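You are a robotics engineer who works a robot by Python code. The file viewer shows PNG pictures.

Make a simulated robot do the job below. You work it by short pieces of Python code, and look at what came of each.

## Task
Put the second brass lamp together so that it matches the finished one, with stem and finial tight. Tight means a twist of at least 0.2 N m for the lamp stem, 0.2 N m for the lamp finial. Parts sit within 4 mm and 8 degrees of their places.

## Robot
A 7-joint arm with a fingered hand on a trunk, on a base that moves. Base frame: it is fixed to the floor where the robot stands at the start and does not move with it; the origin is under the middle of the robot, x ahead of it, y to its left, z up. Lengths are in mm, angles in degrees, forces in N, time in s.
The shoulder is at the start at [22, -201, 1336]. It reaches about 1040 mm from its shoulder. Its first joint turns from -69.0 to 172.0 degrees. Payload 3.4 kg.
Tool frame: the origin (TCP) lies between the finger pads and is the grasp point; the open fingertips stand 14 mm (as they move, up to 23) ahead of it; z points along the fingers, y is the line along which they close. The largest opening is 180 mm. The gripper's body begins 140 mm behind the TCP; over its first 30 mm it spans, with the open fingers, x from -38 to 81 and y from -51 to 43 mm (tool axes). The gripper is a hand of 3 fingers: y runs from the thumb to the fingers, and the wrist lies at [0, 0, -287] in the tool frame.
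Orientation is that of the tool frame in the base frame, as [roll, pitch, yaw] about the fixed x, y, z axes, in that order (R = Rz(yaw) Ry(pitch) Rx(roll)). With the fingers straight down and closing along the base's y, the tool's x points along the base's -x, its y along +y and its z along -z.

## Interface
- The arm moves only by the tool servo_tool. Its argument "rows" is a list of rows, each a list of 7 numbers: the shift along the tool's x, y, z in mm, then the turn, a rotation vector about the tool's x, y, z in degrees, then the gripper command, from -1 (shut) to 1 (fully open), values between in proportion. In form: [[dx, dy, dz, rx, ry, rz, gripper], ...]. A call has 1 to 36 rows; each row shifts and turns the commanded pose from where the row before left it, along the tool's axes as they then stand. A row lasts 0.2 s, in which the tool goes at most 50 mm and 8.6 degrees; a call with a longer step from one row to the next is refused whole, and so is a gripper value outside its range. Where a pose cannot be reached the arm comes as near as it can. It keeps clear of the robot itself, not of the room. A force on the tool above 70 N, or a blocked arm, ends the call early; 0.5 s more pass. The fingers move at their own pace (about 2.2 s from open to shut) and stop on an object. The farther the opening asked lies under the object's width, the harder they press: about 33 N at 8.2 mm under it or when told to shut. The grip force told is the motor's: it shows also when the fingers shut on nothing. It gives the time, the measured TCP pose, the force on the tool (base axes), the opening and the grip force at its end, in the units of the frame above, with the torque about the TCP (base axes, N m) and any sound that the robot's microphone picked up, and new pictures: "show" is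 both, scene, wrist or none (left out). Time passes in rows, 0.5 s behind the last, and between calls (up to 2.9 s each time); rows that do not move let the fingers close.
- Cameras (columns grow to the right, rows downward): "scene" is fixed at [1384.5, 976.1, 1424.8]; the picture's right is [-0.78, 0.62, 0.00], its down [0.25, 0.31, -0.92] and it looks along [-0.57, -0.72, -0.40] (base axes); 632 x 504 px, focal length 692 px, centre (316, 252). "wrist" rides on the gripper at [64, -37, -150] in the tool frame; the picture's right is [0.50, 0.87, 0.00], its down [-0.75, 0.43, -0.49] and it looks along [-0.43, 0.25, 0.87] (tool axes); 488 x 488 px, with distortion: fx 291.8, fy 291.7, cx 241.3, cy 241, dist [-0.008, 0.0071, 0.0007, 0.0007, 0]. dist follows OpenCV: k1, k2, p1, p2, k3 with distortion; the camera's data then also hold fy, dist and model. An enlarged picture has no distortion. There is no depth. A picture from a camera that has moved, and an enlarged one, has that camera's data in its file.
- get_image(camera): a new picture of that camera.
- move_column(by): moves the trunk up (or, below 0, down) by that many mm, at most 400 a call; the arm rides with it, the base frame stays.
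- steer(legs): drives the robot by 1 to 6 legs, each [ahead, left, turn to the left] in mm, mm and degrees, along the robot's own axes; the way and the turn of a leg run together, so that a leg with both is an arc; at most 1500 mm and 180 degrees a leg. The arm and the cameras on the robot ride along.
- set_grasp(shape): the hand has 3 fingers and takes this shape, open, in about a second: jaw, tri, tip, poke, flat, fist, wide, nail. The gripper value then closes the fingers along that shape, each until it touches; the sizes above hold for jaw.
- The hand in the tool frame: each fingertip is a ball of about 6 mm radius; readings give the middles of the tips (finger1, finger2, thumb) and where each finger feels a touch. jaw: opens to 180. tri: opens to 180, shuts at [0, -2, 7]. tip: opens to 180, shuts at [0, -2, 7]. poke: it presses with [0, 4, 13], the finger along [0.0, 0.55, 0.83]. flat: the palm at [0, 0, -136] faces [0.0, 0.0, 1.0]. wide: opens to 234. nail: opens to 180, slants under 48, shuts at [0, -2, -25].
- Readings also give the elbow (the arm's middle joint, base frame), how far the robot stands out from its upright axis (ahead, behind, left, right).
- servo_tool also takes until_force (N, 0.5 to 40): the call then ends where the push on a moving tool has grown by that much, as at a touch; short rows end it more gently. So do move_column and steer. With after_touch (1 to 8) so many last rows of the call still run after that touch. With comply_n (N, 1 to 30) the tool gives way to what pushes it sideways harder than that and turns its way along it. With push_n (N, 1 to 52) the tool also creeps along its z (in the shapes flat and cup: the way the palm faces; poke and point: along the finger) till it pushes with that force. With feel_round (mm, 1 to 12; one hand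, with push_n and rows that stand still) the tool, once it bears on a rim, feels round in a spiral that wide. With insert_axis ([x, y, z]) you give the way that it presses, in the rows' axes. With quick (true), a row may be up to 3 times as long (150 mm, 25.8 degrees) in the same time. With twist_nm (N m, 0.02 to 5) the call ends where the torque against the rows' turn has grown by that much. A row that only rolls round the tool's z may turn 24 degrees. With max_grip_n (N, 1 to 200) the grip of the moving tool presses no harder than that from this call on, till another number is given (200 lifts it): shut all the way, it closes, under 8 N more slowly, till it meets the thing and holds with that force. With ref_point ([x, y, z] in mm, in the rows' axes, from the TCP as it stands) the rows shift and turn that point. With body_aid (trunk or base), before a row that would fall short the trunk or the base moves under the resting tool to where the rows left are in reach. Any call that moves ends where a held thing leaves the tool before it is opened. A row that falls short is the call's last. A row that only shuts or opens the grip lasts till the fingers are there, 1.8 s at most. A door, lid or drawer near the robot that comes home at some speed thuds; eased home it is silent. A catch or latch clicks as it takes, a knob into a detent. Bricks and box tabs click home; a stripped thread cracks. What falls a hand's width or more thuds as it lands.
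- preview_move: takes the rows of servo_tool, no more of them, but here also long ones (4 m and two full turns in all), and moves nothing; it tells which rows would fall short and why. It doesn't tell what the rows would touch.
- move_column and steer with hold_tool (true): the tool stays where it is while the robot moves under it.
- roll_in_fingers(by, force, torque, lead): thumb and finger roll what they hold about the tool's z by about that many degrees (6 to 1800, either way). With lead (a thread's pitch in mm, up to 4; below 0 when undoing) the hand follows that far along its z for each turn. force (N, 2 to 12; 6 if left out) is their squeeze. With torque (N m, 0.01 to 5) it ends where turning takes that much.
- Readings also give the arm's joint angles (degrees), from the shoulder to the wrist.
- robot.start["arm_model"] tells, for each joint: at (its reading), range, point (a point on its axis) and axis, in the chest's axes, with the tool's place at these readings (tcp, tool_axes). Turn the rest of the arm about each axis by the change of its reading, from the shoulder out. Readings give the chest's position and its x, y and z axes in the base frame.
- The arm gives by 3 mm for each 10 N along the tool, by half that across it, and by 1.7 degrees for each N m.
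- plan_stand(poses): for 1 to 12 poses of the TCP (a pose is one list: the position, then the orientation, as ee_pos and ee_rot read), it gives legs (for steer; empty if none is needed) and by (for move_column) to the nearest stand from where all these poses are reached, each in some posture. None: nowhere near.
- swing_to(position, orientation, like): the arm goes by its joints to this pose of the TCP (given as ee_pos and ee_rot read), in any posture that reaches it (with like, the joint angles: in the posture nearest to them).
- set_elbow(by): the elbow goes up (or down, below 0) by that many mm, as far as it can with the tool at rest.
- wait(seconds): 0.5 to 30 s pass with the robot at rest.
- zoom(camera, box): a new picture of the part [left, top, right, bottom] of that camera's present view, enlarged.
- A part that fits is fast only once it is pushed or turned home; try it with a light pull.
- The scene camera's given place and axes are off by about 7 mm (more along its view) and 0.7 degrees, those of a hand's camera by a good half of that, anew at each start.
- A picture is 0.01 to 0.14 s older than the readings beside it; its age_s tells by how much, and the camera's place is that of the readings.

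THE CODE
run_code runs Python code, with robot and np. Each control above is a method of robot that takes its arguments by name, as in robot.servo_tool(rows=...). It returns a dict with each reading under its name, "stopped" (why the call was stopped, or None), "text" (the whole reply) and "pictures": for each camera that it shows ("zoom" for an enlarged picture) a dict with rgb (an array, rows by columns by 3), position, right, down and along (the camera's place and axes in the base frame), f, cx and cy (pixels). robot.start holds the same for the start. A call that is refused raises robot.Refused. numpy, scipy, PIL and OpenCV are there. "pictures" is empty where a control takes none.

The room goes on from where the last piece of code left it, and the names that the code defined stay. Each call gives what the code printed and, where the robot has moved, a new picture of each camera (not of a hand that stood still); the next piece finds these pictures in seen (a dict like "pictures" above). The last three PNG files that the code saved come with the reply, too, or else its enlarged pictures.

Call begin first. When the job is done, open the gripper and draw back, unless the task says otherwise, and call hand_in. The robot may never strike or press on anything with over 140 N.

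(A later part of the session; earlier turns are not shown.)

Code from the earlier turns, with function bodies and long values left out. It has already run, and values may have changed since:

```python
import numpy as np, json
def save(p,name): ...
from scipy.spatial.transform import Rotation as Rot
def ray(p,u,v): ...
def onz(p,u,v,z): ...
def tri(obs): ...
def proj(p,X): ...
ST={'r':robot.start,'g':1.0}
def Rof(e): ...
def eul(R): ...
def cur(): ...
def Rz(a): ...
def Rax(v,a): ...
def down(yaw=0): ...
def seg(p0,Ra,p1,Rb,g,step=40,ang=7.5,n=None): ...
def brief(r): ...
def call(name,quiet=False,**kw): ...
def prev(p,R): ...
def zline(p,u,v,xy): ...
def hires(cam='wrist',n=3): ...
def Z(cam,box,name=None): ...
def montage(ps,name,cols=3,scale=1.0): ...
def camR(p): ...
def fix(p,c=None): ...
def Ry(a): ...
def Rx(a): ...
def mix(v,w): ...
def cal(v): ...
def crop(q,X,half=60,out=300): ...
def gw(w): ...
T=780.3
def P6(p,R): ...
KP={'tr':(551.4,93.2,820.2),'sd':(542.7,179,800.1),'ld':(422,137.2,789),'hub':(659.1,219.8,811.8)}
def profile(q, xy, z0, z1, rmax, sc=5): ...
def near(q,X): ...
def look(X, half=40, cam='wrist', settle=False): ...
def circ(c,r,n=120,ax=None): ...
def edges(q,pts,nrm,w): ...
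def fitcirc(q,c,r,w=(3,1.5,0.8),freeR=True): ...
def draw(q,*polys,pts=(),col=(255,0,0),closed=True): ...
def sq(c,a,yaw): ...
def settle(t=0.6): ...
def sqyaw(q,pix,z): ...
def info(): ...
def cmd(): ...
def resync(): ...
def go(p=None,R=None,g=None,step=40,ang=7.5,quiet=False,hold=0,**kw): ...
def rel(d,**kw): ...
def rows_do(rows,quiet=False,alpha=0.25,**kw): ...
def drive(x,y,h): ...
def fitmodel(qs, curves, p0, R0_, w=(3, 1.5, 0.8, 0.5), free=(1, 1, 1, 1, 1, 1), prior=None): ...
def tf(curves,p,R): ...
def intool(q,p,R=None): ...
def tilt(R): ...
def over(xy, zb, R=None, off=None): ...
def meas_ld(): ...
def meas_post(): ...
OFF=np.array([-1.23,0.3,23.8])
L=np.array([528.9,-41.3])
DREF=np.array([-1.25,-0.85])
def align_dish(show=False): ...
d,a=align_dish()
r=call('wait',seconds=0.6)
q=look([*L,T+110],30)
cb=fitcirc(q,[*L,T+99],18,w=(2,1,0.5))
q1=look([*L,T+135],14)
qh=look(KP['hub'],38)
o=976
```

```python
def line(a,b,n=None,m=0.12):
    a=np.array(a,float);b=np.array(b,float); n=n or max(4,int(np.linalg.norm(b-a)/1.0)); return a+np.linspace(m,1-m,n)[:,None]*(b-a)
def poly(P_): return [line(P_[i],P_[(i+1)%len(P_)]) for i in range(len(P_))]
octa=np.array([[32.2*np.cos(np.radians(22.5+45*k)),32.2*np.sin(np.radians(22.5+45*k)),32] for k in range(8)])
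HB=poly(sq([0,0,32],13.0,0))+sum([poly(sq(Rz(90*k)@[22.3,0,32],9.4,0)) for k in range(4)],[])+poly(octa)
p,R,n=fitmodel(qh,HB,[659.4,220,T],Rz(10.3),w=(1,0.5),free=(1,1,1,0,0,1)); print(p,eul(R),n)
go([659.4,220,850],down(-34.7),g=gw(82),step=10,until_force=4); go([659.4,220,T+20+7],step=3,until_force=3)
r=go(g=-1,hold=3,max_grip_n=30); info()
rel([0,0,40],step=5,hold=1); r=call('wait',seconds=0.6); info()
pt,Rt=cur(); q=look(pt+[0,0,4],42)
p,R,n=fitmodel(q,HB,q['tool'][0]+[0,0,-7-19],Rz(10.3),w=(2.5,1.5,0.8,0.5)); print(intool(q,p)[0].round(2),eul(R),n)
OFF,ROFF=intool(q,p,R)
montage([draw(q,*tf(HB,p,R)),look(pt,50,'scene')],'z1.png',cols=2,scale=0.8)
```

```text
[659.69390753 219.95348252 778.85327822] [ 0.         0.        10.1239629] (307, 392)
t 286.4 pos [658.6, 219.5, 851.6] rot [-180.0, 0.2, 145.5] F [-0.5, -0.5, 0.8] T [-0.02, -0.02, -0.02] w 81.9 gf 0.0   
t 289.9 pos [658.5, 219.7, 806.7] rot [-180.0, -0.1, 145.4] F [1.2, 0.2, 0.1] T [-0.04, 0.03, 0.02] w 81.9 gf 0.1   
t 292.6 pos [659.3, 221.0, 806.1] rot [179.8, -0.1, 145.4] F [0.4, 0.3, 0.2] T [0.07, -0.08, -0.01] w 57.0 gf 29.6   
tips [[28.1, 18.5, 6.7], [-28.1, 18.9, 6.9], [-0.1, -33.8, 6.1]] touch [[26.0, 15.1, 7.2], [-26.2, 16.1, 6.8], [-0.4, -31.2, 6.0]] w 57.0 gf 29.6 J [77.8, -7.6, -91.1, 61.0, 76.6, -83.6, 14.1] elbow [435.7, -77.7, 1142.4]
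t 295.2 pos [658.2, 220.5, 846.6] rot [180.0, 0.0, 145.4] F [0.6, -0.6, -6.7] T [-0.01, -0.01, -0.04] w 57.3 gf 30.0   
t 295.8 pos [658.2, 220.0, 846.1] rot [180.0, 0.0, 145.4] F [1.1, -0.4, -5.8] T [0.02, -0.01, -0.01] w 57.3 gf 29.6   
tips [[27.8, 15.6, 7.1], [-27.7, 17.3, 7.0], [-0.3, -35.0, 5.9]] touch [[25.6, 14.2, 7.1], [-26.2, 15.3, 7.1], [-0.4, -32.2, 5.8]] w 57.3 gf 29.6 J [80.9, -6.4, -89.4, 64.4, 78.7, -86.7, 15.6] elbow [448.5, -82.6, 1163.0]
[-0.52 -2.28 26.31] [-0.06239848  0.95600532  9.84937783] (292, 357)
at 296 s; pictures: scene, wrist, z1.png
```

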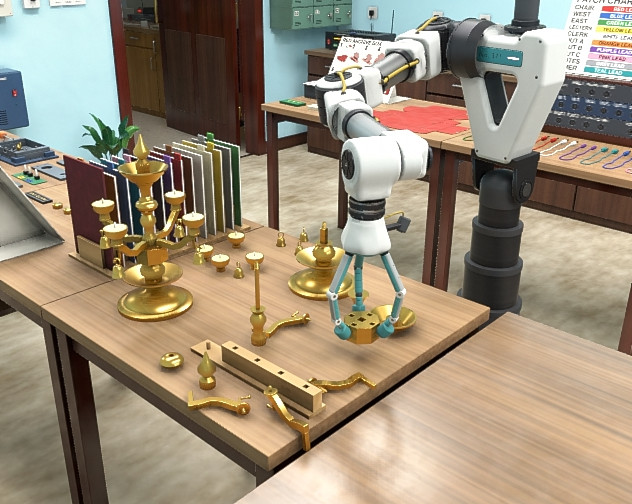

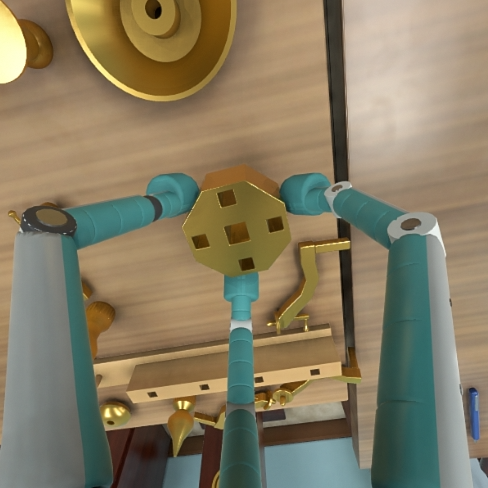

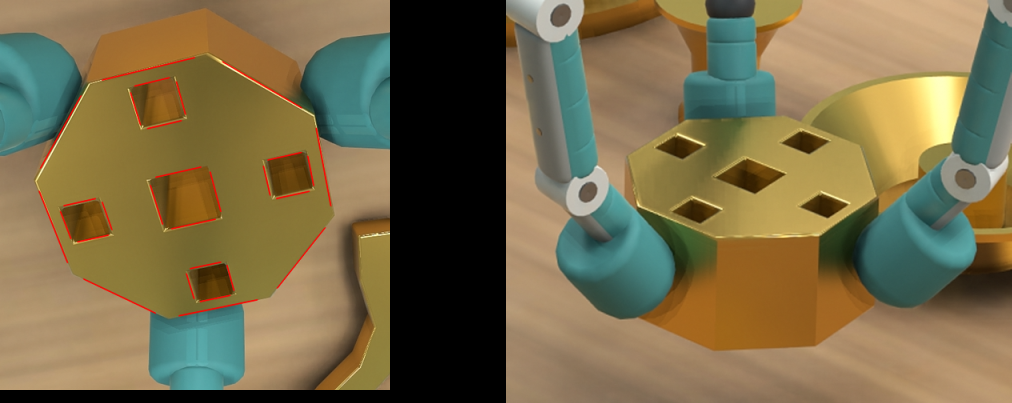

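```python
LYAW=15.3
p,R,n=fitmodel(q,HB,p,Rz(9.85)@Ry(0.45),w=(0.8,0.5),free=(1,1,1,0,0,1)); OFF,ROFF=intool(q,p,R); print(OFF,n)
Rt=Rz(LYAW)@ROFF.T; print(eul(Rt))
rel([0,0,140],quiet=True); go(over(L,T+172,Rt),Rt,step=25); r=go(over(L,T+150),step=5,until_force=3)
d,a=align_dish(); rel([d[0],d[1],0],hold=1,quiet=True)
r=rel([0,0,-15],step=2,until_force=3)
d,a=align_dish(); rel([d[0],d[1],0],hold=1,quiet=True)
r=rel([0,0,-14],step=1,until_force=3)
if not r['stopped']:
    r=rel([0,0,-26],step=1.5,until_force=4)
r=call('wait',seconds=0.6); print('bottom above table',cur()[0][2]-OFF[2]-T)
montage([a,look([*L,T+120],60,'scene')],'z1.png',cols=2,scale=0.7)
```

```text
[-0.82537262 -1.99482732 26.60809696] (275, 355)
[179.68684647   0.33495412 150.83292577]
t 300.1 pos [527.6, -41.0, 978.4] rot [179.8, 0.1, 150.9] F [0.2, -0.1, -6.9] T [0.03, 0.0, 0.01] w 57.2 gf 30.2   
t 302.3 pos [527.4, -40.3, 955.9] rot [179.8, 0.1, 150.9] F [0.1, -0.2, -6.8] T [0.0, 0.02, 0.02] w 57.6 gf 30.4   
dish (array([528.93, -40.73, 847.3 ]), np.float64(57.61), 59) part [527.7 -41.7 929.1] d [-0.05  0.12]
t 305.5 pos [529.2, -39.0, 940.0] rot [179.8, 0.1, 150.9] F [0.4, -0.4, -6.9] T [0.06, 0.0, 0.0] w 57.7 gf 29.9   
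dish (array([529.58, -40.18, 847.3 ]), np.float64(57.81), 54) part [528.8 -40.6 913.9] d [-0.46 -0.41]
t 308.9 pos [530.4, -38.6, 934.7] rot [179.7, 0.2, 150.9] F [1.0, 1.0, -6.4] T [0.06, -0.08, 0.01] w 57.7 gf 29.8 STOP: stopped in row 9: the force on the tool changed by as much as was asked; the commanded pose now lies on the row's line, as far along as the tool got 
t 309.5 pos [530.4, -38.8, 934.7] rot [179.7, 0.1, 150.9] F [1.1, 1.3, -5.9] T [0.09, -0.06, -0.01] w 58.0 gf 30.6   
bottom above table 127.79190304392364
at 309 s; pictures: scene, wrist, z1.png
```

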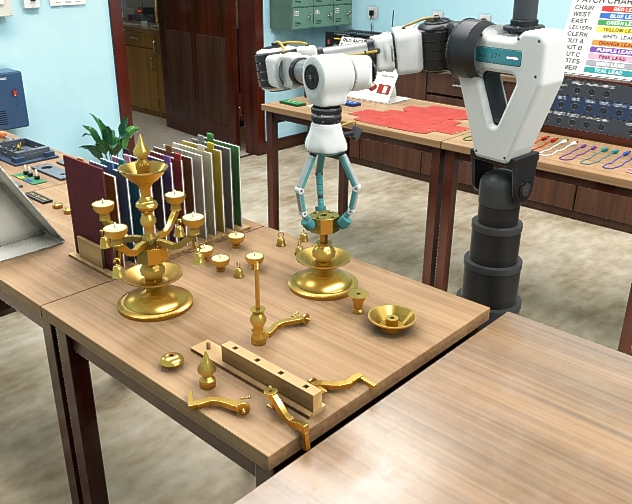

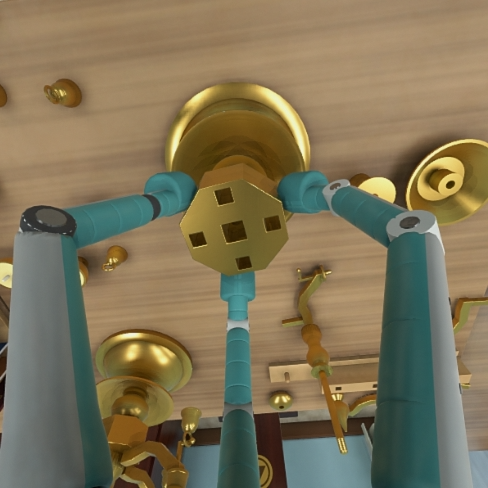

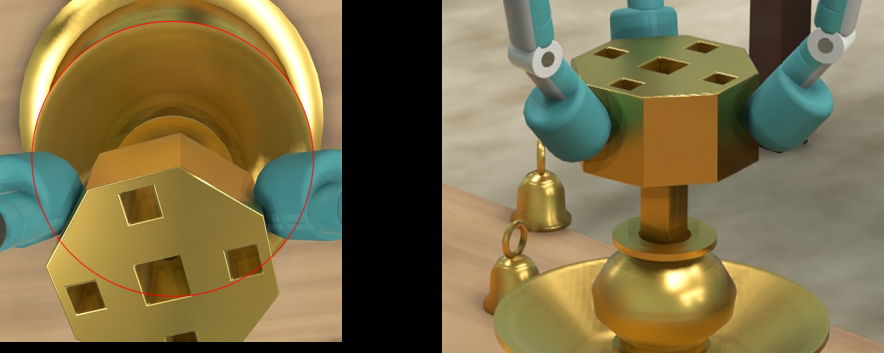

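```python
pt,Rt=cur(); q=look(pt+[0,0,4],42); pt,Rt=q['tool']
p,R,n=fitmodel(q,HB,pt+Rt@OFF,Rt@ROFF,w=(2.5,1.5,0.8,0.5)); print(intool(q,p)[0].round(2),p.round(2),p[2]-T,eul(R),n); info(); print(cmd()[0],eul(cmd()[1]))
r=rel([0,0,-6],step=1,until_force=5); r=call('wait',seconds=0.6)
pt,Rt=cur(); q=look(pt+[0,0,4],42); pt,Rt=q['tool']
p,R,n=fitmodel(q,HB,pt+Rt@OFF,Rt@ROFF,w=(2.5,1.5,0.8,0.5)); print(intool(q,p)[0].round(2),p.round(2),p[2]-T,eul(R),n)
montage([draw(q,*tf(HB,p,R)),look([*L,T+130],45,'scene')],'z1.png',cols=2,scale=0.8)
```

```text
[-0.72 -3.33 26.88] [530.  -41.1 907.6] 127.30448421627796 [ 1.04314517 -0.29251754 14.80796329] (304, 356)
tips [[27.6, 13.8, 6.5], [-29.2, 15.1, 5.8], [-0.1, -37.2, 7.0]] touch [[27.5, 11.5, 6.7], [-27.0, 11.9, 5.2], [-0.4, -34.1, 6.7]] w 58.0 gf 30.6 J [82.3, 39.1, -81.0, 124.0, 84.6, -96.4, 23.1] elbow [388.3, -374.6, 1186.9]
[528.43063655 -39.50001375 934.68832232] [179.68684647   0.33495412 150.83292577]
t 311.1 pos [529.4, -38.4, 930.0] rot [179.6, 0.2, 150.7] F [3.2, 1.5, -4.0] T [0.1, -0.1, -0.02] w 58.0 gf 30.2   
t 311.7 pos [529.4, -38.4, 929.9] rot [179.6, 0.2, 150.7] F [3.5, 1.8, -5.2] T [0.1, -0.09, -0.03] w 58.0 gf 29.6   
[-0.77 -3.29 26.82] [529.56 -41.06 902.56] 122.25908483530759 [ 1.096723   -0.49770114 14.61818663] (301, 355)
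at 312 s; pictures: scene, wrist, z1.png
```

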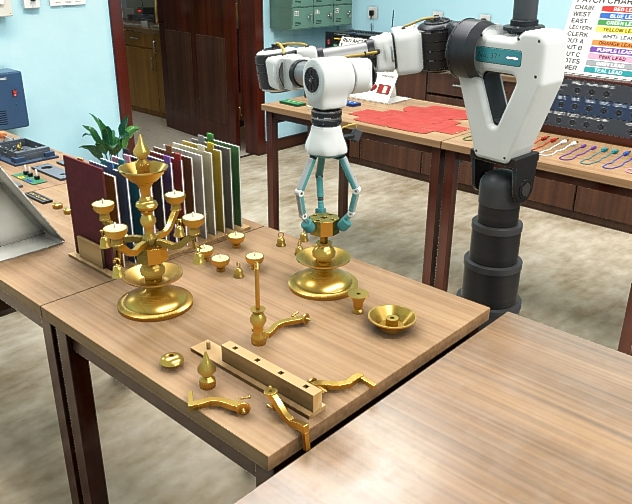

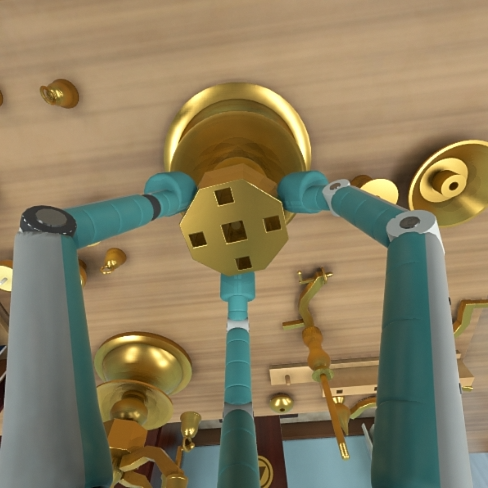

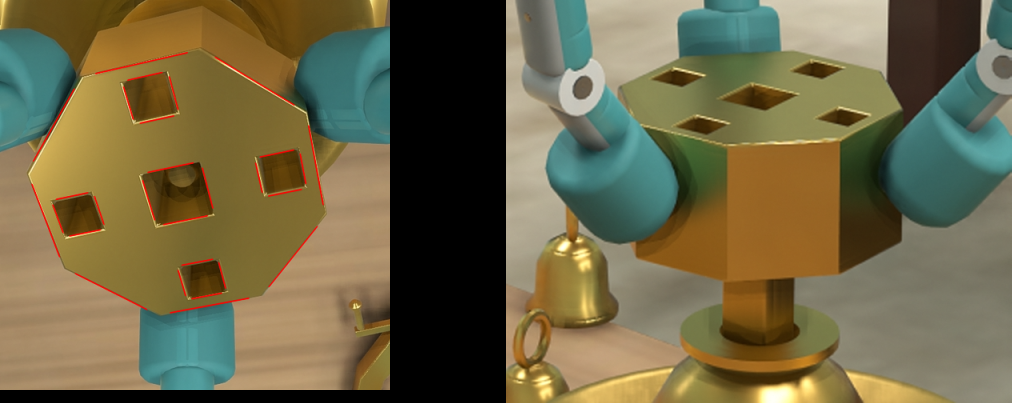

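```python
rel([0.7,0.3,0],quiet=True)
r=rel([0,0,-27],step=1.5,until_force=7); r=call('wait',seconds=0.6); zb=cur()[0][2]-OFF[2]-T; print('bottom',zb)
if zb<101.5:
    go(g=gw(85),hold=1,quiet=True); rel([0,0,75],step=10,until_force=5,quiet=True); settle()
    q=look([*L,T+131],42); p,R,n=fitmodel(q,HB,[*L,T+99],Rz(LYAW),w=(2,1,0.5),free=(1,1,0,0,0,1)); print(p,eul(R),n)
    montage([draw(q,*tf(HB,p,R)),look([*L,T+100],70,'scene')],'z1.png',cols=2,scale=0.8)
```

```text
t 316.6 pos [530.9, -38.3, 905.8] rot [179.9, 0.1, 150.8] F [-0.6, 2.4, -4.3] T [-0.02, -0.06, -0.03] w 58.0 gf 30.1 STOP: stopped in row 18: the force on the tool changed by as much as was asked; the commanded pose now lies on the row's line, as far along as the tool got 
t 317.2 pos [530.6, -38.4, 905.9] rot [179.9, 0.2, 150.9] F [1.1, 3.3, -4.6] T [-0.02, -0.01, 0.01] w 57.7 gf 30.2   
bottom 98.99190304392346
[528.61221886 -41.41088333 879.3       ] [ 0.          0.         15.05217543] (328, 384)
at 323 s; pictures: scene, wrist, z1.png
```

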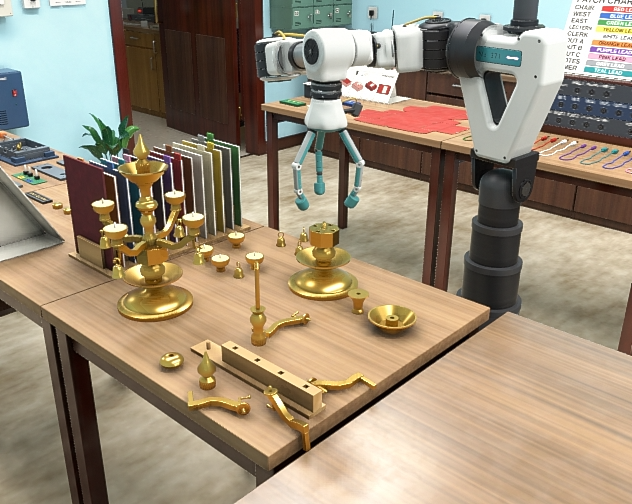

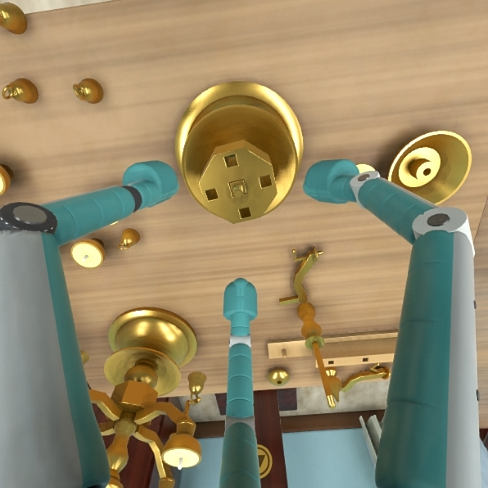

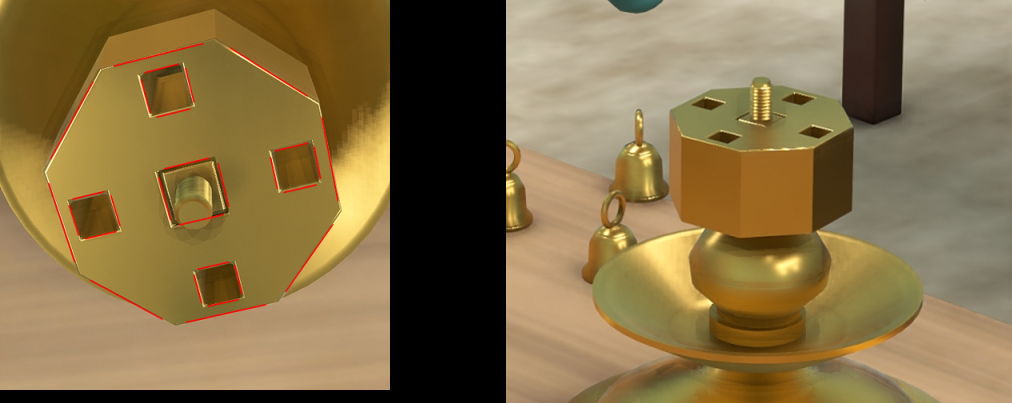

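```python
L=np.array([528.8,-41.3]); LYAW=15.1
def drive2(*wps):
    for x,y,h in wps:
        a=np.array(ST['r']['robot x, y, heading']); d=Rz(-a[2])@np.array([x-a[0],y-a[1],0]); dh=h-a[2]
        legs=[]
        if np.linalg.norm(d)>6: legs.append([float(d[0]),float(d[1]),0])
        if abs(dh)>1.5: legs.append([0,0,float(dh)])
        if not legs: continue
        r=call('steer',legs=legs,quiet=True)
        if r['stopped']: brief(r); break
    settle(); resync(); print('robot',ST['r']['robot x, y, heading'],'tcp',ST['r']['ee_pos'],'elbow',ST['r']['elbow']); return not r['stopped']
go([470,-100,1050],down(-40),quiet=True)
ok=drive2((20,-60,30),(100,-60,30))
if ok:
    go([740,50,1000],down(-30),g=1); settle(); info()
    qa=look([715,45,T+8],70); qs=look([774,70,T+100],60)
    montage([qa,qs],'z1.png',cols=2)
```

```text
robot [103.8, -59.7, 30.0] tcp [555.1, 10.7, 1046.2] elbow [600.8, -323.1, 1256.3]
t 331.5 pos [731.1, 66.9, 1000.9] rot [-179.5, 1.1, 150.1] F [-0.9, -0.3, 0.0] T [0.03, 0.0, 0.01] w 178.9 gf 0.0   
!! off by [-8.9 16.9  0.9]
tips [[83.2, 48.1, 6.8], [-84.2, 48.0, 7.1], [-0.4, -96.8, 7.4]] touch None w 179.0 gf 0.1 J [90.3, 42.8, -79.8, 101.5, 89.2, -100.2, 28.2] elbow [603.7, -261.5, 1238.0]
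at 332 s; pictures: scene, wrist, z1.png
```

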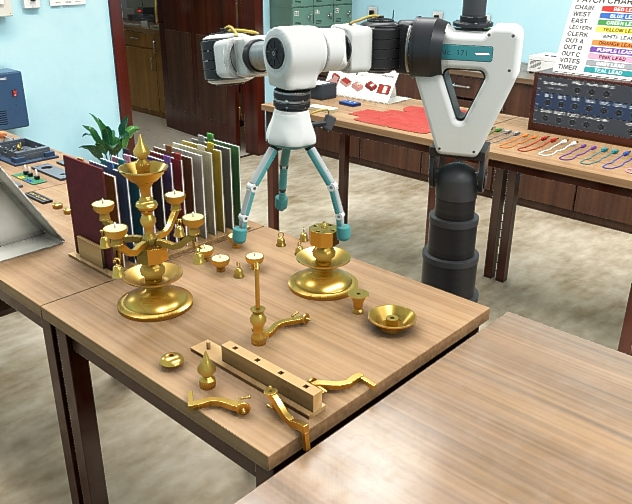

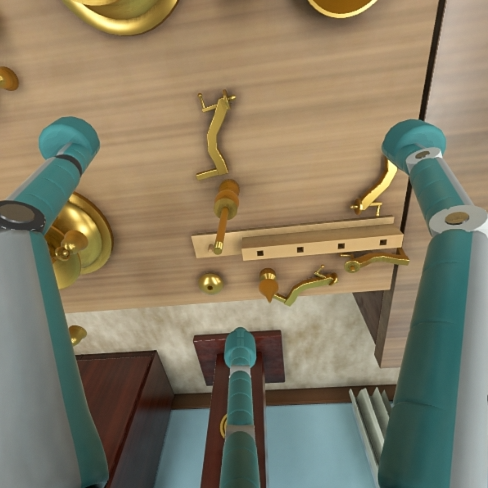

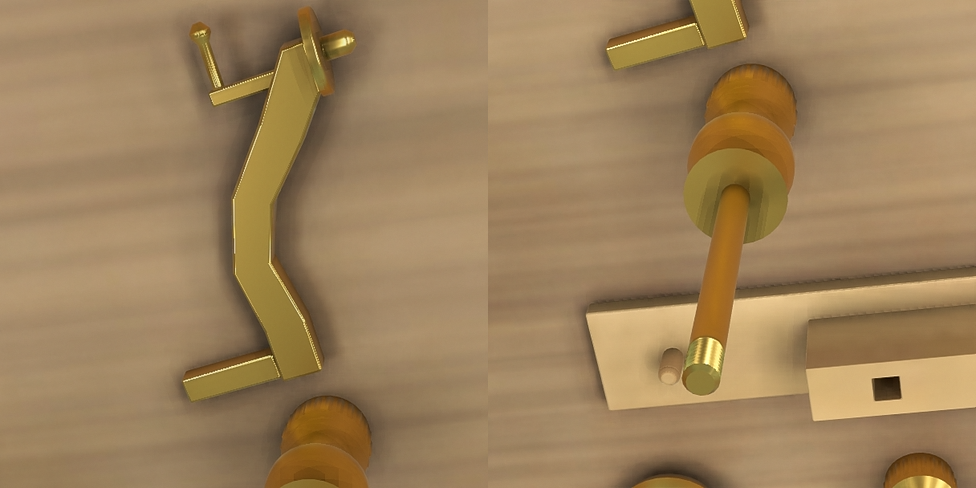

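```python
def free(p,R=None,**kw):
    # free-air move with a correction if my estimate of the commanded pose was off
    r=go(p,R,quiet=True,**kw); settle()
    if not r['stopped'] and np.linalg.norm(cur()[0]-np.array(p))>3.5:
        resync(); r=go(p,R,quiet=True); settle()
    brief(ST['r']); return r
resync()
AV=[];SV=[]
for p,R in [([740,50,1000],down(-30)),([680,110,975],down(-120)),([660,-20,975],down(40)),([670,50,975],down(-30))]:
    free(p,R); AV.append(look([705,45,T+8],68)); SV.append(look([774,70,T+120],55))
montage(AV,'z1.png',cols=4); montage(SV,'z2.png',cols=4,scale=0.7)
```

```text
!! off by [ 5.2 -6.2  0. ]
!! off by [ 3.3 -6.1 -2.4]
t 336.0 pos [747.8, 38.3, 996.7] rot [179.9, -0.2, 149.9] F [0.4, -0.4, 0.8] T [0.03, 0.01, -0.01] w 179.0 gf 0.1   
t 341.9 pos [680.8, 111.6, 974.1] rot [-179.8, -0.2, 60.0] F [-0.9, 0.1, 0.2] T [0.01, 0.02, 0.02] w 179.0 gf 0.0   
t 347.4 pos [659.6, -21.3, 972.2] rot [-180.0, -0.5, -140.1] F [-0.3, 0.0, 0.1] T [0.0, 0.01, -0.01] w 179.0 gf 0.0   
t 350.4 pos [670.2, 50.3, 973.6] rot [-179.9, -0.2, 149.9] F [-0.4, -1.2, -0.5] T [-0.02, 0.03, -0.01] w 179.0 gf 0.1
at 350 s; pictures: scene, wrist, z1.png, z2.png
```

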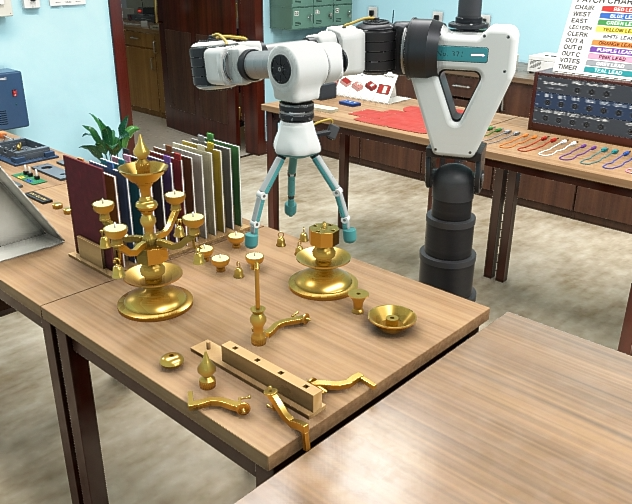

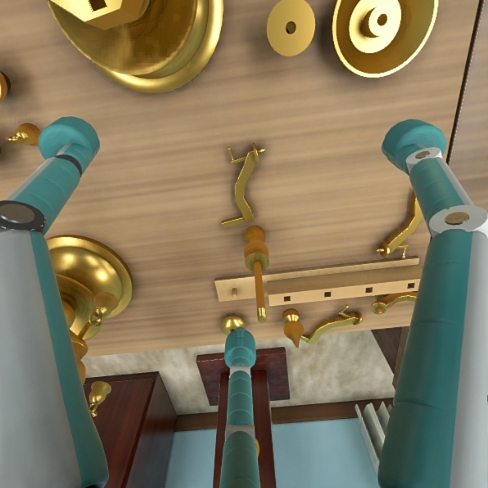

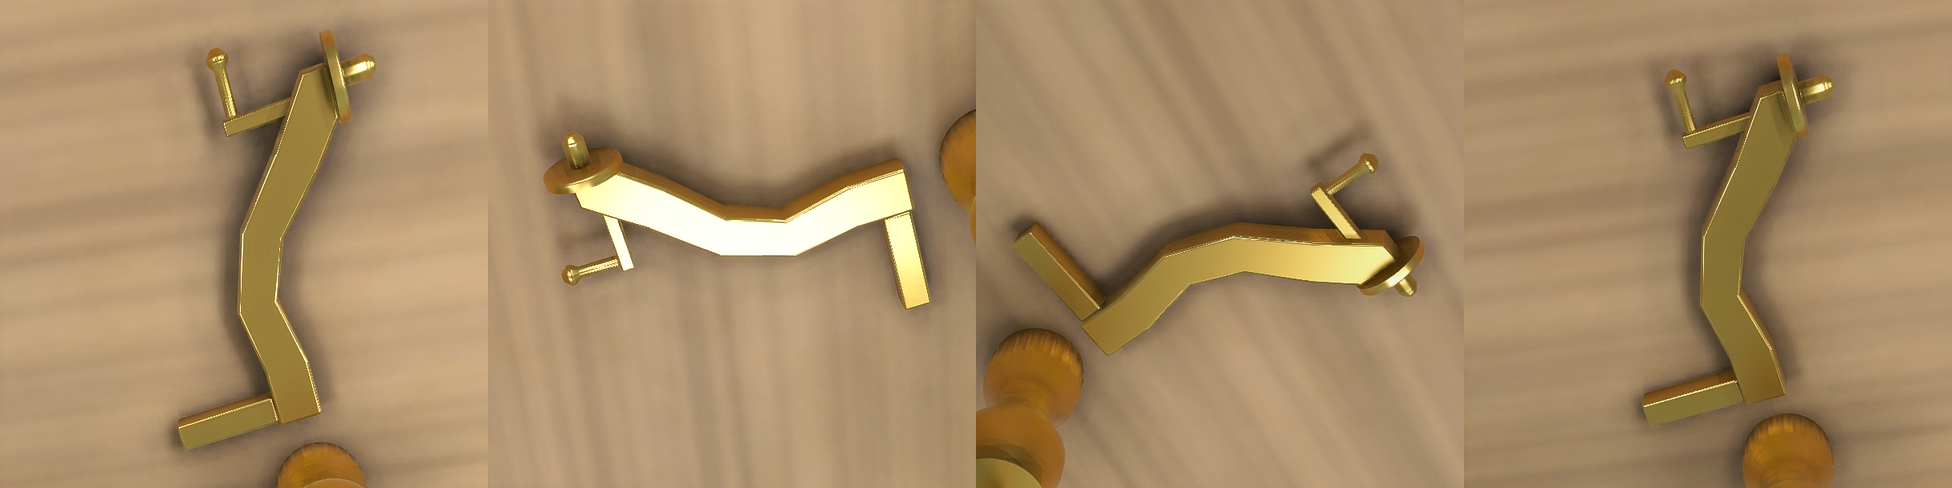

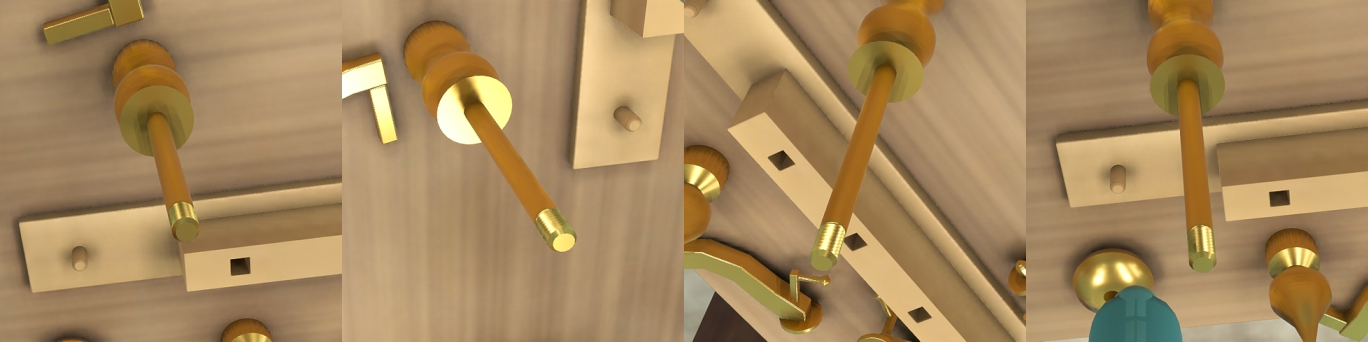

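```python
print(ST['r']['robot x, y, heading'])
pk={'A':[(321,412),(904,168),(1109,356),(1785,395)],'B':[(307,361),(850,185),(1149,326),(1771,347)],'C':[(276,300),(785,222),(1189,285),(1739,295)],'D':[(279,235),(724,219),(1246,271),(1743,237)],
'E':[(334,117),(619,174),(1361,284),(1795,137)],'F':[(301,70),(581,205),(1388,246),(1762,97)],'G':[(241,232),(721,254),(1234,237),(1704,237)],'H':[(239,310),(797,255),(1164,257),(1702,304)],
'I':[(267,372),(860,226),(1121,301),(1732,359)],'J':[(279,423),(913,209),(1083,328),(1743,404)],'K':[(178,421),(907,308),(1031,232),(1643,404)],'L':[(185,449),(930,302),(1012,246),(1649,424)],
'ball':[(217,59),(570,274),(1368,163),(1675,79)],'pin':[(372,65),(572,135),(1412,292),(1830,84)],'hk':[(226,130),(628,269),(1316,189),(1685,142)]}
AP={}
for n,l in pk.items():
    x,e=tri([(AV[i],a-488*i,b) for i,(a,b) in enumerate(l)]); AP[n]=x; print(n,x.round(1),e)
F_=np.array([AP[n] for n in 'ABCDEFGHIJ']); c=F_.mean(0); nrm=np.linalg.svd(F_-c)[2][2]; nrm*=np.sign(nrm[2]); print(nrm)
Zd=AP['A']-AP['L']; Zd-=nrm*(Zd@nrm); Zd/=np.linalg.norm(Zd)
Ra=np.stack([np.cross(nrm,Zd),nrm,Zd],1)
for n in AP: print(n,(Ra.T@(AP[n]-AP['J'])).round(1))
x,e=tri([(SV[i],(a-342*i)/0.7,b/0.7) for i,(a,b) in enumerate([(186,229),(564,242),(823,260),(1203,263)])]); print(x,e)
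for q in SV: print(fitcirc(q,[x[0],x[1],T+70],14,w=(2,1,0.5)))
```

```text
[95.6, -56.1, 30.0]
A [749.8  68.5 790.6] [0.27, 0.74, 1.12, 0.23]
B [735.4  63.7 789.9] [0.34, 1.29, 1.17, 0.36]
C [718.4  54.1 793. ] [0.23, 0.99, 0.68, 0.5]
D [701.5  54.9 793.5] [0.33, 1.06, 0.57, 0.74]
E [673.   68.3 796.1] [0.29, 1.13, 1.1, 0.38]
F [662.5  59.4 796.5] [0.56, 1.33, 1.32, 0.42]
G [701.2  44.3 793.3] [0.3, 0.96, 0.67, 0.36]
H [721.8  43.8 792. ] [0.34, 1.51, 0.57, 0.63]
I [738.6  52.4 791.9] [0.24, 1.38, 0.72, 0.57]
J [753.   56.6 791.1] [0.47, 1.14, 1.38, 0.69]
K [754.5  26.  788.3] [0.96, 1.65, 0.44, 0.28]
L [761.6  27.9 788.3] [0.35, 0.99, 0.71, 0.62]
ball [659.7  37.1 791.2] [0.3, 0.6, 0.42, 0.34]
pin [660.6  77.5 791.8] [0.38, 0.99, 1.04, 0.3]
hk [675.7  39.3 791.9] [0.62, 0.91, 0.96, 0.41]
[ 0.0666035  -0.00529165  0.99776549]
A [-0.3 -0.7 12.3]
B [14.8 -2.4 11.7]
C [34.  -0.4  7.3]
D [49.9 -1.  12.8]
E [73.7 -0.4 33.7]
F [86.2 -0.7 28.2]
G [53.3 -1.2  2.8]
H [33.6 -1.1 -3.5]
I [15.  -0.2  0.1]
J [0. 0. 0.]
K [  7.   -2.6 -29.9]
L [ -0.3  -2.1 -30. ]
ball [94.9 -6.1  7.4]
pin [82.6 -5.6 46. ]
hk [78.9 -4.3  5.1]
[774.5651559   69.90537166 941.14018733] [0.32, 1.46, 1.08, 0.32]
(array([774.79,  69.93, 850.3 ]), np.float64(13.95), 107)
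(array([775.36,  69.4 , 850.3 ]), np.float64(14.02), 108)
(array([773.57,  69.53, 850.3 ]), np.float64(13.9), 110)
(array([774.09,  69.86, 850.3 ]), np.float64(13.9), 108)
at 350 s; pictures: none, as the robot has not moved
```

```python
call('set_grasp',shape='tip',quiet=True); ST['g']=1
SX=np.array([774.5,69.8])
free([*SX,1000],down(-30),g=gw(56),hold=4)
go([*SX,880],step=10,until_force=4); settle()
STM=[circ([0,0,70],14,80),circ([0,0,161],3.1,40)]
q=look([*SX,T+70],22); c=fitcirc(q,[*SX,T+70],14,w=(2,1,0.5)); d=c[0][:2]-q['tool'][0][:2]; print(c,d)
p=cmd()[0]; go([p[0]+d[0],p[1]+d[1],T+48.5+7],step=3,until_force=3)
r=go(g=-1,hold=3,max_grip_n=20); info()
rel([0,0,30],step=5,hold=1); r=call('wait',seconds=0.6); info()
pt,Rt=cur(); q=look(pt+[0,0,15],22); q2=look(pt+[0,0,105],10); qs=look(pt+[0,0,25],95,'scene')
montage([q,q2,qs],'z1.png')
```

```text
t 353.8 pos [773.8, 70.9, 1000.0] rot [-179.9, -0.2, 149.9] F [0.2, -0.8, -0.3] T [0.0, 0.0, -0.01] w 56.5 gf 0.0   
t 359.2 pos [775.2, 70.0, 879.4] rot [-179.9, -0.2, 149.9] F [-0.1, 0.2, -0.5] T [0.01, -0.01, 0.06] w 56.6 gf 0.0   
(array([774.42,  69.16, 850.3 ]), np.float64(13.91), 105) [-0.13951854 -0.86736493]
t 363.2 pos [773.2, 68.6, 836.6] rot [-179.9, -0.2, 149.9] F [0.1, 0.0, -0.1] T [-0.01, 0.02, -0.02] w 56.6 gf 0.0   
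t 365.5 pos [773.2, 68.7, 836.2] rot [180.0, -0.2, 149.9] F [1.1, 0.4, 0.1] T [0.02, 0.02, 0.0] w 26.0 gf 19.9   
tips [[15.2, 8.8, 6.7], [-17.3, 10.4, 6.8], [0.1, -16.9, 5.8]] touch [[11.8, 8.5, 7.3], [-14.5, 8.0, 6.9], [-0.9, -13.3, 6.0]] w 26.0 gf 19.9 J [78.1, 40.9, -86.0, 89.2, 79.3, -84.7, 18.9] elbow [604.7, -255.5, 1164.8]
t 367.2 pos [774.4, 67.6, 864.5] rot [180.0, -0.2, 149.9] F [0.2, -1.2, -3.2] T [-0.02, 0.04, -0.01] w 26.0 gf 19.9   
t 367.8 pos [774.4, 67.6, 864.6] rot [-179.9, -0.2, 149.9] F [-0.3, -0.2, -3.8] T [0.02, 0.01, 0.0] w 26.0 gf 20.5   
tips [[15.2, 8.8, 6.7], [-17.3, 10.4, 6.8], [0.1, -16.9, 5.8]] touch [[12.0, 7.7, 7.6], [-13.1, 7.8, 6.7], [0.3, -12.7, 6.1]] w 26.0 gf 20.5 J [80.1, 41.4, -84.6, 90.5, 80.8, -87.5, 19.3] elbow [605.9, -260.4, 1178.4]
at 368 s; pictures: scene, wrist, z1.png
```

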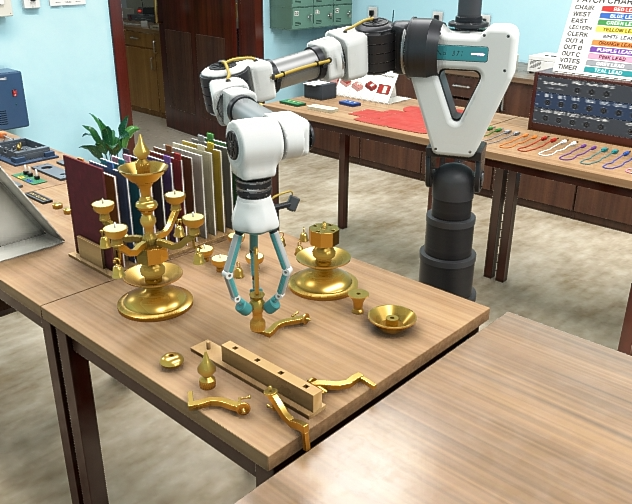

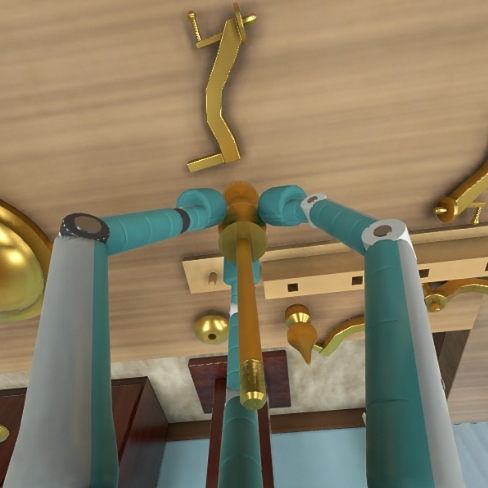

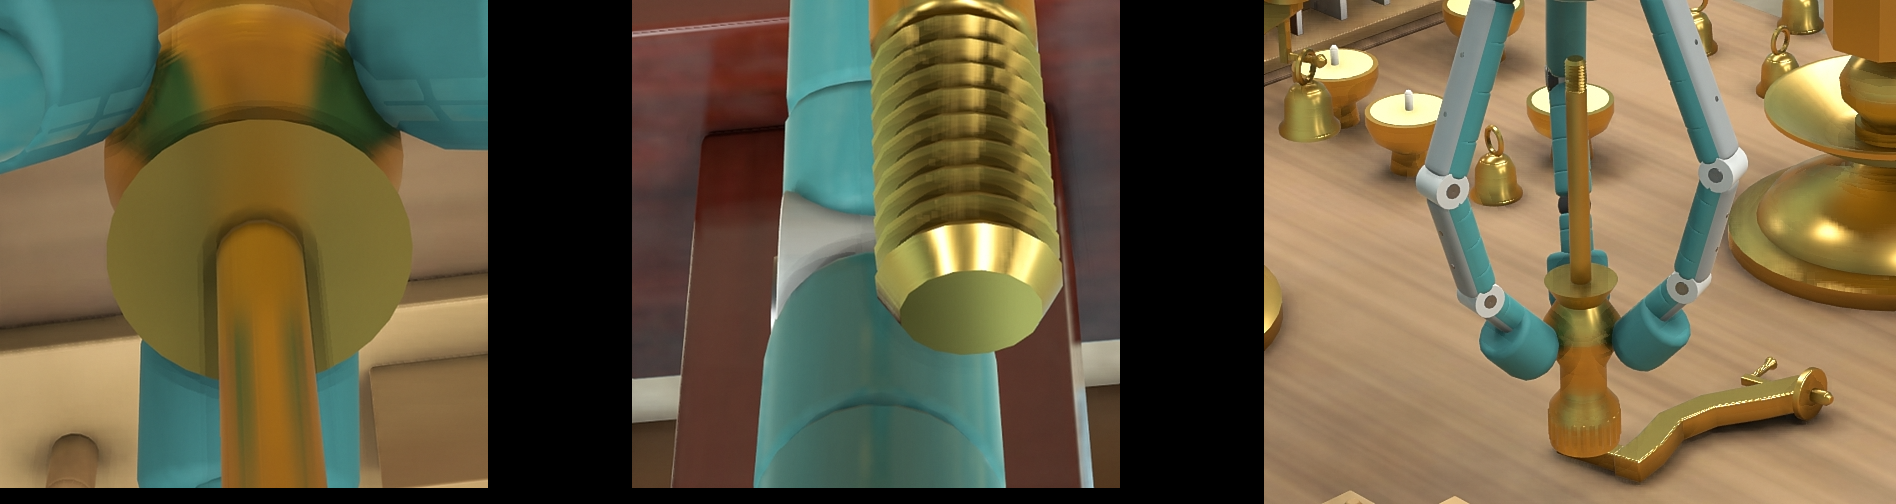

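```python
def stem_in_hand(q,q2,tip_uv):
    pt,Rt=q['tool']
    p,R,n=fitmodel(q,STM[:1],pt+[0,0,-55.5],np.eye(3),w=(3,1.5,0.6),free=(1,1,1,0,0,0)); fl=p+[0,0,70]
    tp=onz(q2,*tip_uv,fl[2]+91); c=fitcirc(q2,tp,3.1,w=(0.5,0.3)); ax=c[0]-fl; ax/=np.linalg.norm(ax)
    R=Rot.align_vectors([ax],[[0,0,1]])[0].as_matrix(); p=fl-70*ax
    print('stem',intool(q,p)[0].round(2),'tilt',tilt(R),n,c[1:]); return p,R
p,R=stem_in_hand(q,q2,(340,312)); OFF,ROFF=intool(q,p,R)
montage([draw(q,*tf(STM,p,R)),draw(q2,*tf(STM,p,R)),draw(qs,*tf(STM+[circ([0,0,0],14)],p,R))],'z1.png',scale=0.7)
```

```text
stem [-0.28 -0.68 56.55] tilt [2.2 1.7] (47, 54) (np.float64(2.98), 87)
at 368 s; pictures: z1.png
```

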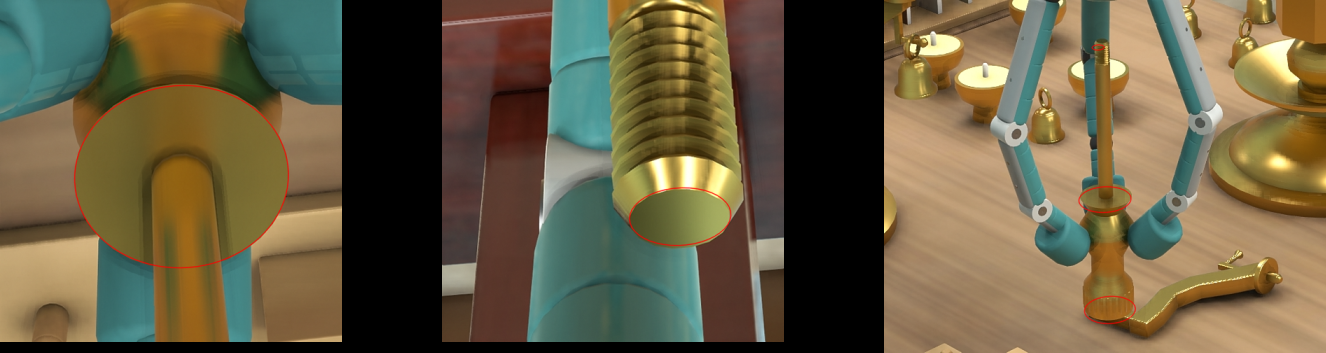

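```python
qt=look(pt+[0,0,105],12,'scene'); qf=look(pt+[0,0,-15],48,'scene')
tp,e=tri([(q2,*proj(q2,p+R@[0,0,161])[0]),(qs,311,58)]); fl,e2=tri([(q,*proj(q,p+R@[0,0,70])[0]),(qs,317,281)])
print(tp,e,fl,e2,np.linalg.norm(tp-fl))
ax=(tp-fl)/np.linalg.norm(tp-fl); R=Rot.align_vectors([ax],[[0,0,1]])[0].as_matrix(); p=fl-70*ax; print(intool(q,p)[0],tilt(R))
montage([draw(qt,*tf(STM,p,R)),draw(qf,*tf(STM+[circ([0,0,0],14)],p,R))],'z1.png',cols=2,scale=0.7)
```

```text
[777.17292376  72.6130583  971.05951912] [0.42, 0.42] [776.1776382   70.34224058 879.03491333] [0.06, 0.06] 92.05799953470246
[-1.04860443  0.23535584 55.34419562] [0.6 1.4]
at 368 s; pictures: z1.png
```

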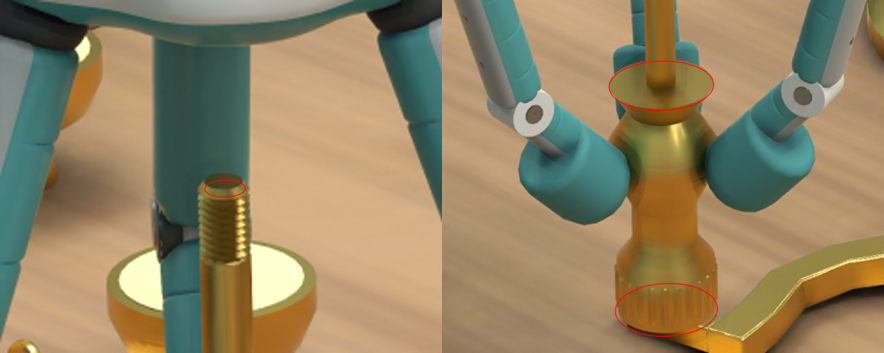

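```python
OFF,ROFF=intool(q,p,R); STM=[circ([0,0,70],14,80),circ([0,0,162],3.0,40)]
def hub_now(half=42,w=(2,1,0.5)):
    q=look([*L,T+131],half); p,R,n=fitmodel(q,HB,[*L,T+99],Rz(LYAW),w=w,free=(1,1,0,0,0,1)); return q,p,R,n
rel([0,0,170],step=20,quiet=True); Rt=down(-30)
free(over(L,T+175,Rt),Rt,step=25); go(over(L,T+152),step=3,until_force=3); settle()
q,p,R,n=hub_now(); pt,Rt=q['tool']; part=pt+Rt@OFF; d=(p-part)[:2]; print(p,eul(R),n,part,d)
rel([d[0],d[1],0],hold=1,quiet=True); settle()
a=look([*L,T+148],25,'scene')
r=rel([0,0,-16],step=0.7,until_force=3); r=call('wait',seconds=0.6); print('bottom',cur()[0][2]-OFF[2]-T)
montage([draw(q,*tf(HB,p,R)),a,look([*L,T+148],25,'scene')],'z1.png',scale=0.7)
```

```text
t 374.9 pos [528.0, -37.7, 1009.7] rot [-179.9, -0.2, 150.0] F [0.5, 0.0, -1.9] T [-0.03, -0.02, 0.01] w 25.9 gf 19.8   
t 375.9 pos [529.2, -39.5, 1009.0] rot [-179.9, -0.2, 150.0] F [-0.5, 1.2, -2.6] T [0.01, 0.02, 0.02] w 25.9 gf 19.3   
!! off by [ 1.4  1.5 21.4]
[529.04496926 -41.07426627 879.3       ] [ 0.          0.         15.28675201] (178, 277) [530.41339223 -38.54141393 953.65722772] [-1.36842297 -2.53285234]
!! off by [ 1.6  2.  22.1]
t 383.3 pos [529.4, -39.8, 995.5] rot [-179.3, -0.4, 150.1] F [0.7, 0.3, -2.6] T [0.02, -0.02, 0.0] w 24.7 gf 20.0   
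!! off by [ 3.   3.7 23.9]
t 383.9 pos [529.3, -39.9, 995.3] rot [-179.3, -0.4, 150.1] F [-0.4, -0.3, -3.3] T [-0.01, 0.01, 0.03] w 24.7 gf 19.9   
bottom 159.65580437704534
at 384 s; pictures: scene, wrist, z1.png
```

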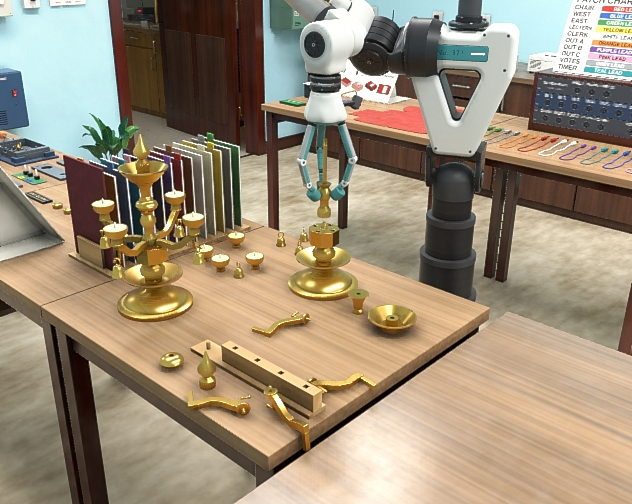

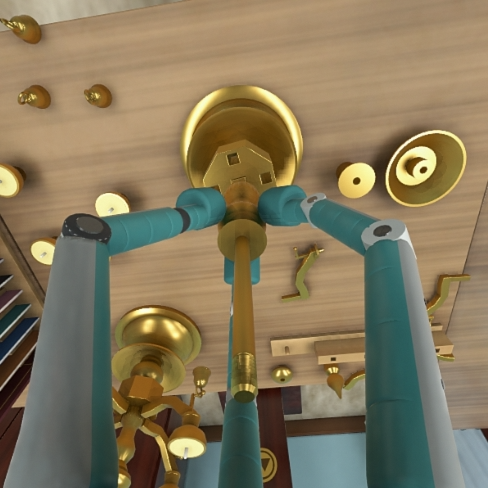

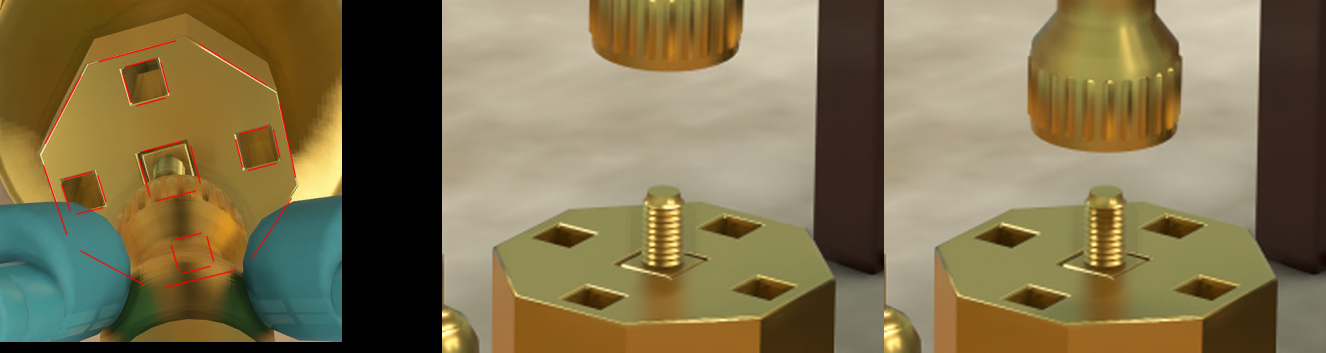

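```python
print(ST['r']['text']); resync()
r=prev(cmd()[0]+[0,0,-30],down(-30))
```

```text
time_s: 383.9
ee_pos: [529.3, -39.9, 995.3]
ee_rot: [-179.3, -0.4, 150.1]
contact_force: [-0.4, -0.3, -3.3]
mean force: [-0.39, 0.32, -2.99]
ft_torque: [-0.01, 0.01, 0.03]
width: 24.7
grasp_force: 19.9
shape: tip
fingertips: [[15.3, 9.5, 7.2], [-15.8, 10.0, 6.6], [0.1, -17.0, 6.9]]
touch: [[12.2, 8.1, 6.1], [-13.1, 7.8, 7.6], [-0.3, -14.2, 7.4]]
joint angles: [151.0, 45.5, -146.1, 144.2, 110.0, -57.9, 43.1]
elbow: [504.8, -354.2, 1469.1]
trunk travel left (down, up): [-346.0, 197.0]
robot x, y, heading: [100.7, -52.9, 30.1]
stands out: [445.0, 287.0, 255.0, 552.0]
chest position: [114.0, -52.4, 1239.8]
chest axes: [[0.8625, 0.5043, -0.0408], [-0.5046, 0.8633, 0.0045], [0.0375, 0.0167, 0.9992]]
stops so far: 1
would fall short: row 1 (row 1: joint 3, 4 at its end (1 is at the shoulder); short by 29.0 mm and 1.0 degrees; another posture of the arm reaches the last pose; with body_aid the robot looks for a place from which the rows are in reach)
fingertips at the last pose, as now bent (base frame): [[521.0, -25.0, 959.0], [548.0, -40.0, 959.0], [521.0, -55.0, 959.0]]
at 384 s; pictures: scene, wrist
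```

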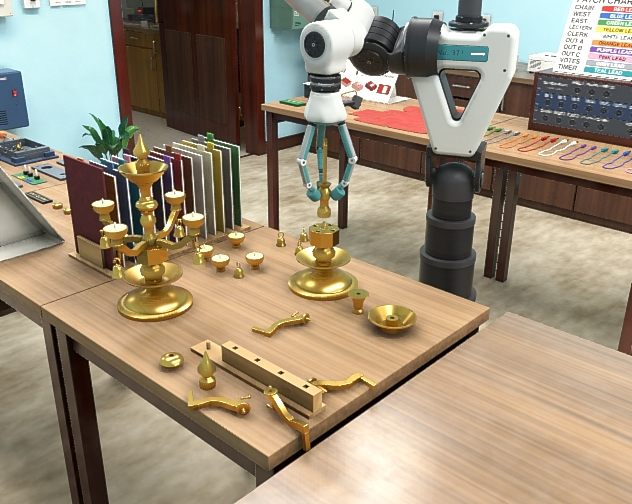

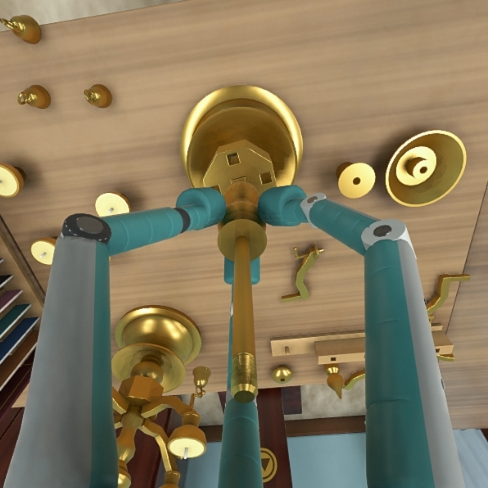

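```python
def drive2(*wps):
    for x,y,h in wps:
        a=np.array(ST['r']['robot x, y, heading']); d=Rz(-a[2])@np.array([x-a[0],y-a[1],0]); dh=h-a[2]
        legs=[]
        if np.linalg.norm(d)>10: legs.append([float(d[0]),float(d[1]),0])
        if abs(dh)>1.5: legs.append([0,0,float(dh)])
        if not legs: continue
        r=call('steer',legs=legs,quiet=True)
        if r['stopped']: brief(r); break
    settle(4); resync(); print('robot',ST['r']['robot x, y, heading'],'tcp',ST['r']['ee_pos'],'elbow',ST['r']['elbow']); return not r['stopped']
def column(by,**kw):
    r=call('move_column',by=float(by),quiet=True,**kw); settle(1.5); resync(); print('column',ST['r']['trunk travel left (down, up)'],ST['r']['ee_pos'],r['stopped']); return r
column(100)
ok=drive2((10,-40,10))
free([520,-50,1060],down(-30)); info()
r=call('set_elbow',by=-200); settle(); resync(); info()
```

```text
column [-446.0, 97.0] [528.3, -40.8, 1094.9] None
robot [8.1, -47.2, 10.2] tcp [416.9, -174.0, 1096.7] elbow [306.0, -524.2, 1444.9]
!! off by [  4.2 -17.1  -3. ]
t 399.9 pos [519.2, -46.4, 1058.7] rot [179.9, 0.1, 150.3] F [0.6, -0.6, -3.1] T [0.0, -0.02, -0.02] w 24.9 gf 20.0   
tips [[15.3, 9.5, 7.2], [-15.8, 10.0, 6.6], [-0.3, -18.0, 5.9]] touch [[12.0, 7.5, 7.5], [-12.5, 8.3, 7.1], [-0.3, -13.5, 5.6]] w 24.9 gf 20.0 J [111.4, 35.2, -112.8, 119.1, 100.1, -73.2, 28.8] elbow [410.7, -380.9, 1444.8]
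t 401.8 pos [518.9, -46.5, 1058.6] rot [179.7, 0.2, 150.4] F [-0.3, 0.7, -3.6] T [-0.01, 0.03, -0.02] w 24.8 gf 19.8   
tips [[15.3, 9.5, 7.2], [-15.8, 10.0, 6.6], [-0.3, -18.0, 5.9]] touch [[12.3, 7.6, 6.8], [-14.1, 9.5, 6.6], [0.3, -12.3, 6.8]] w 24.8 gf 20.2 J [72.9, 35.7, -68.5, 119.1, 82.3, -106.5, 29.5] elbow [414.9, -383.1, 1249.2]
at 402 s; pictures: scene, wrist
```

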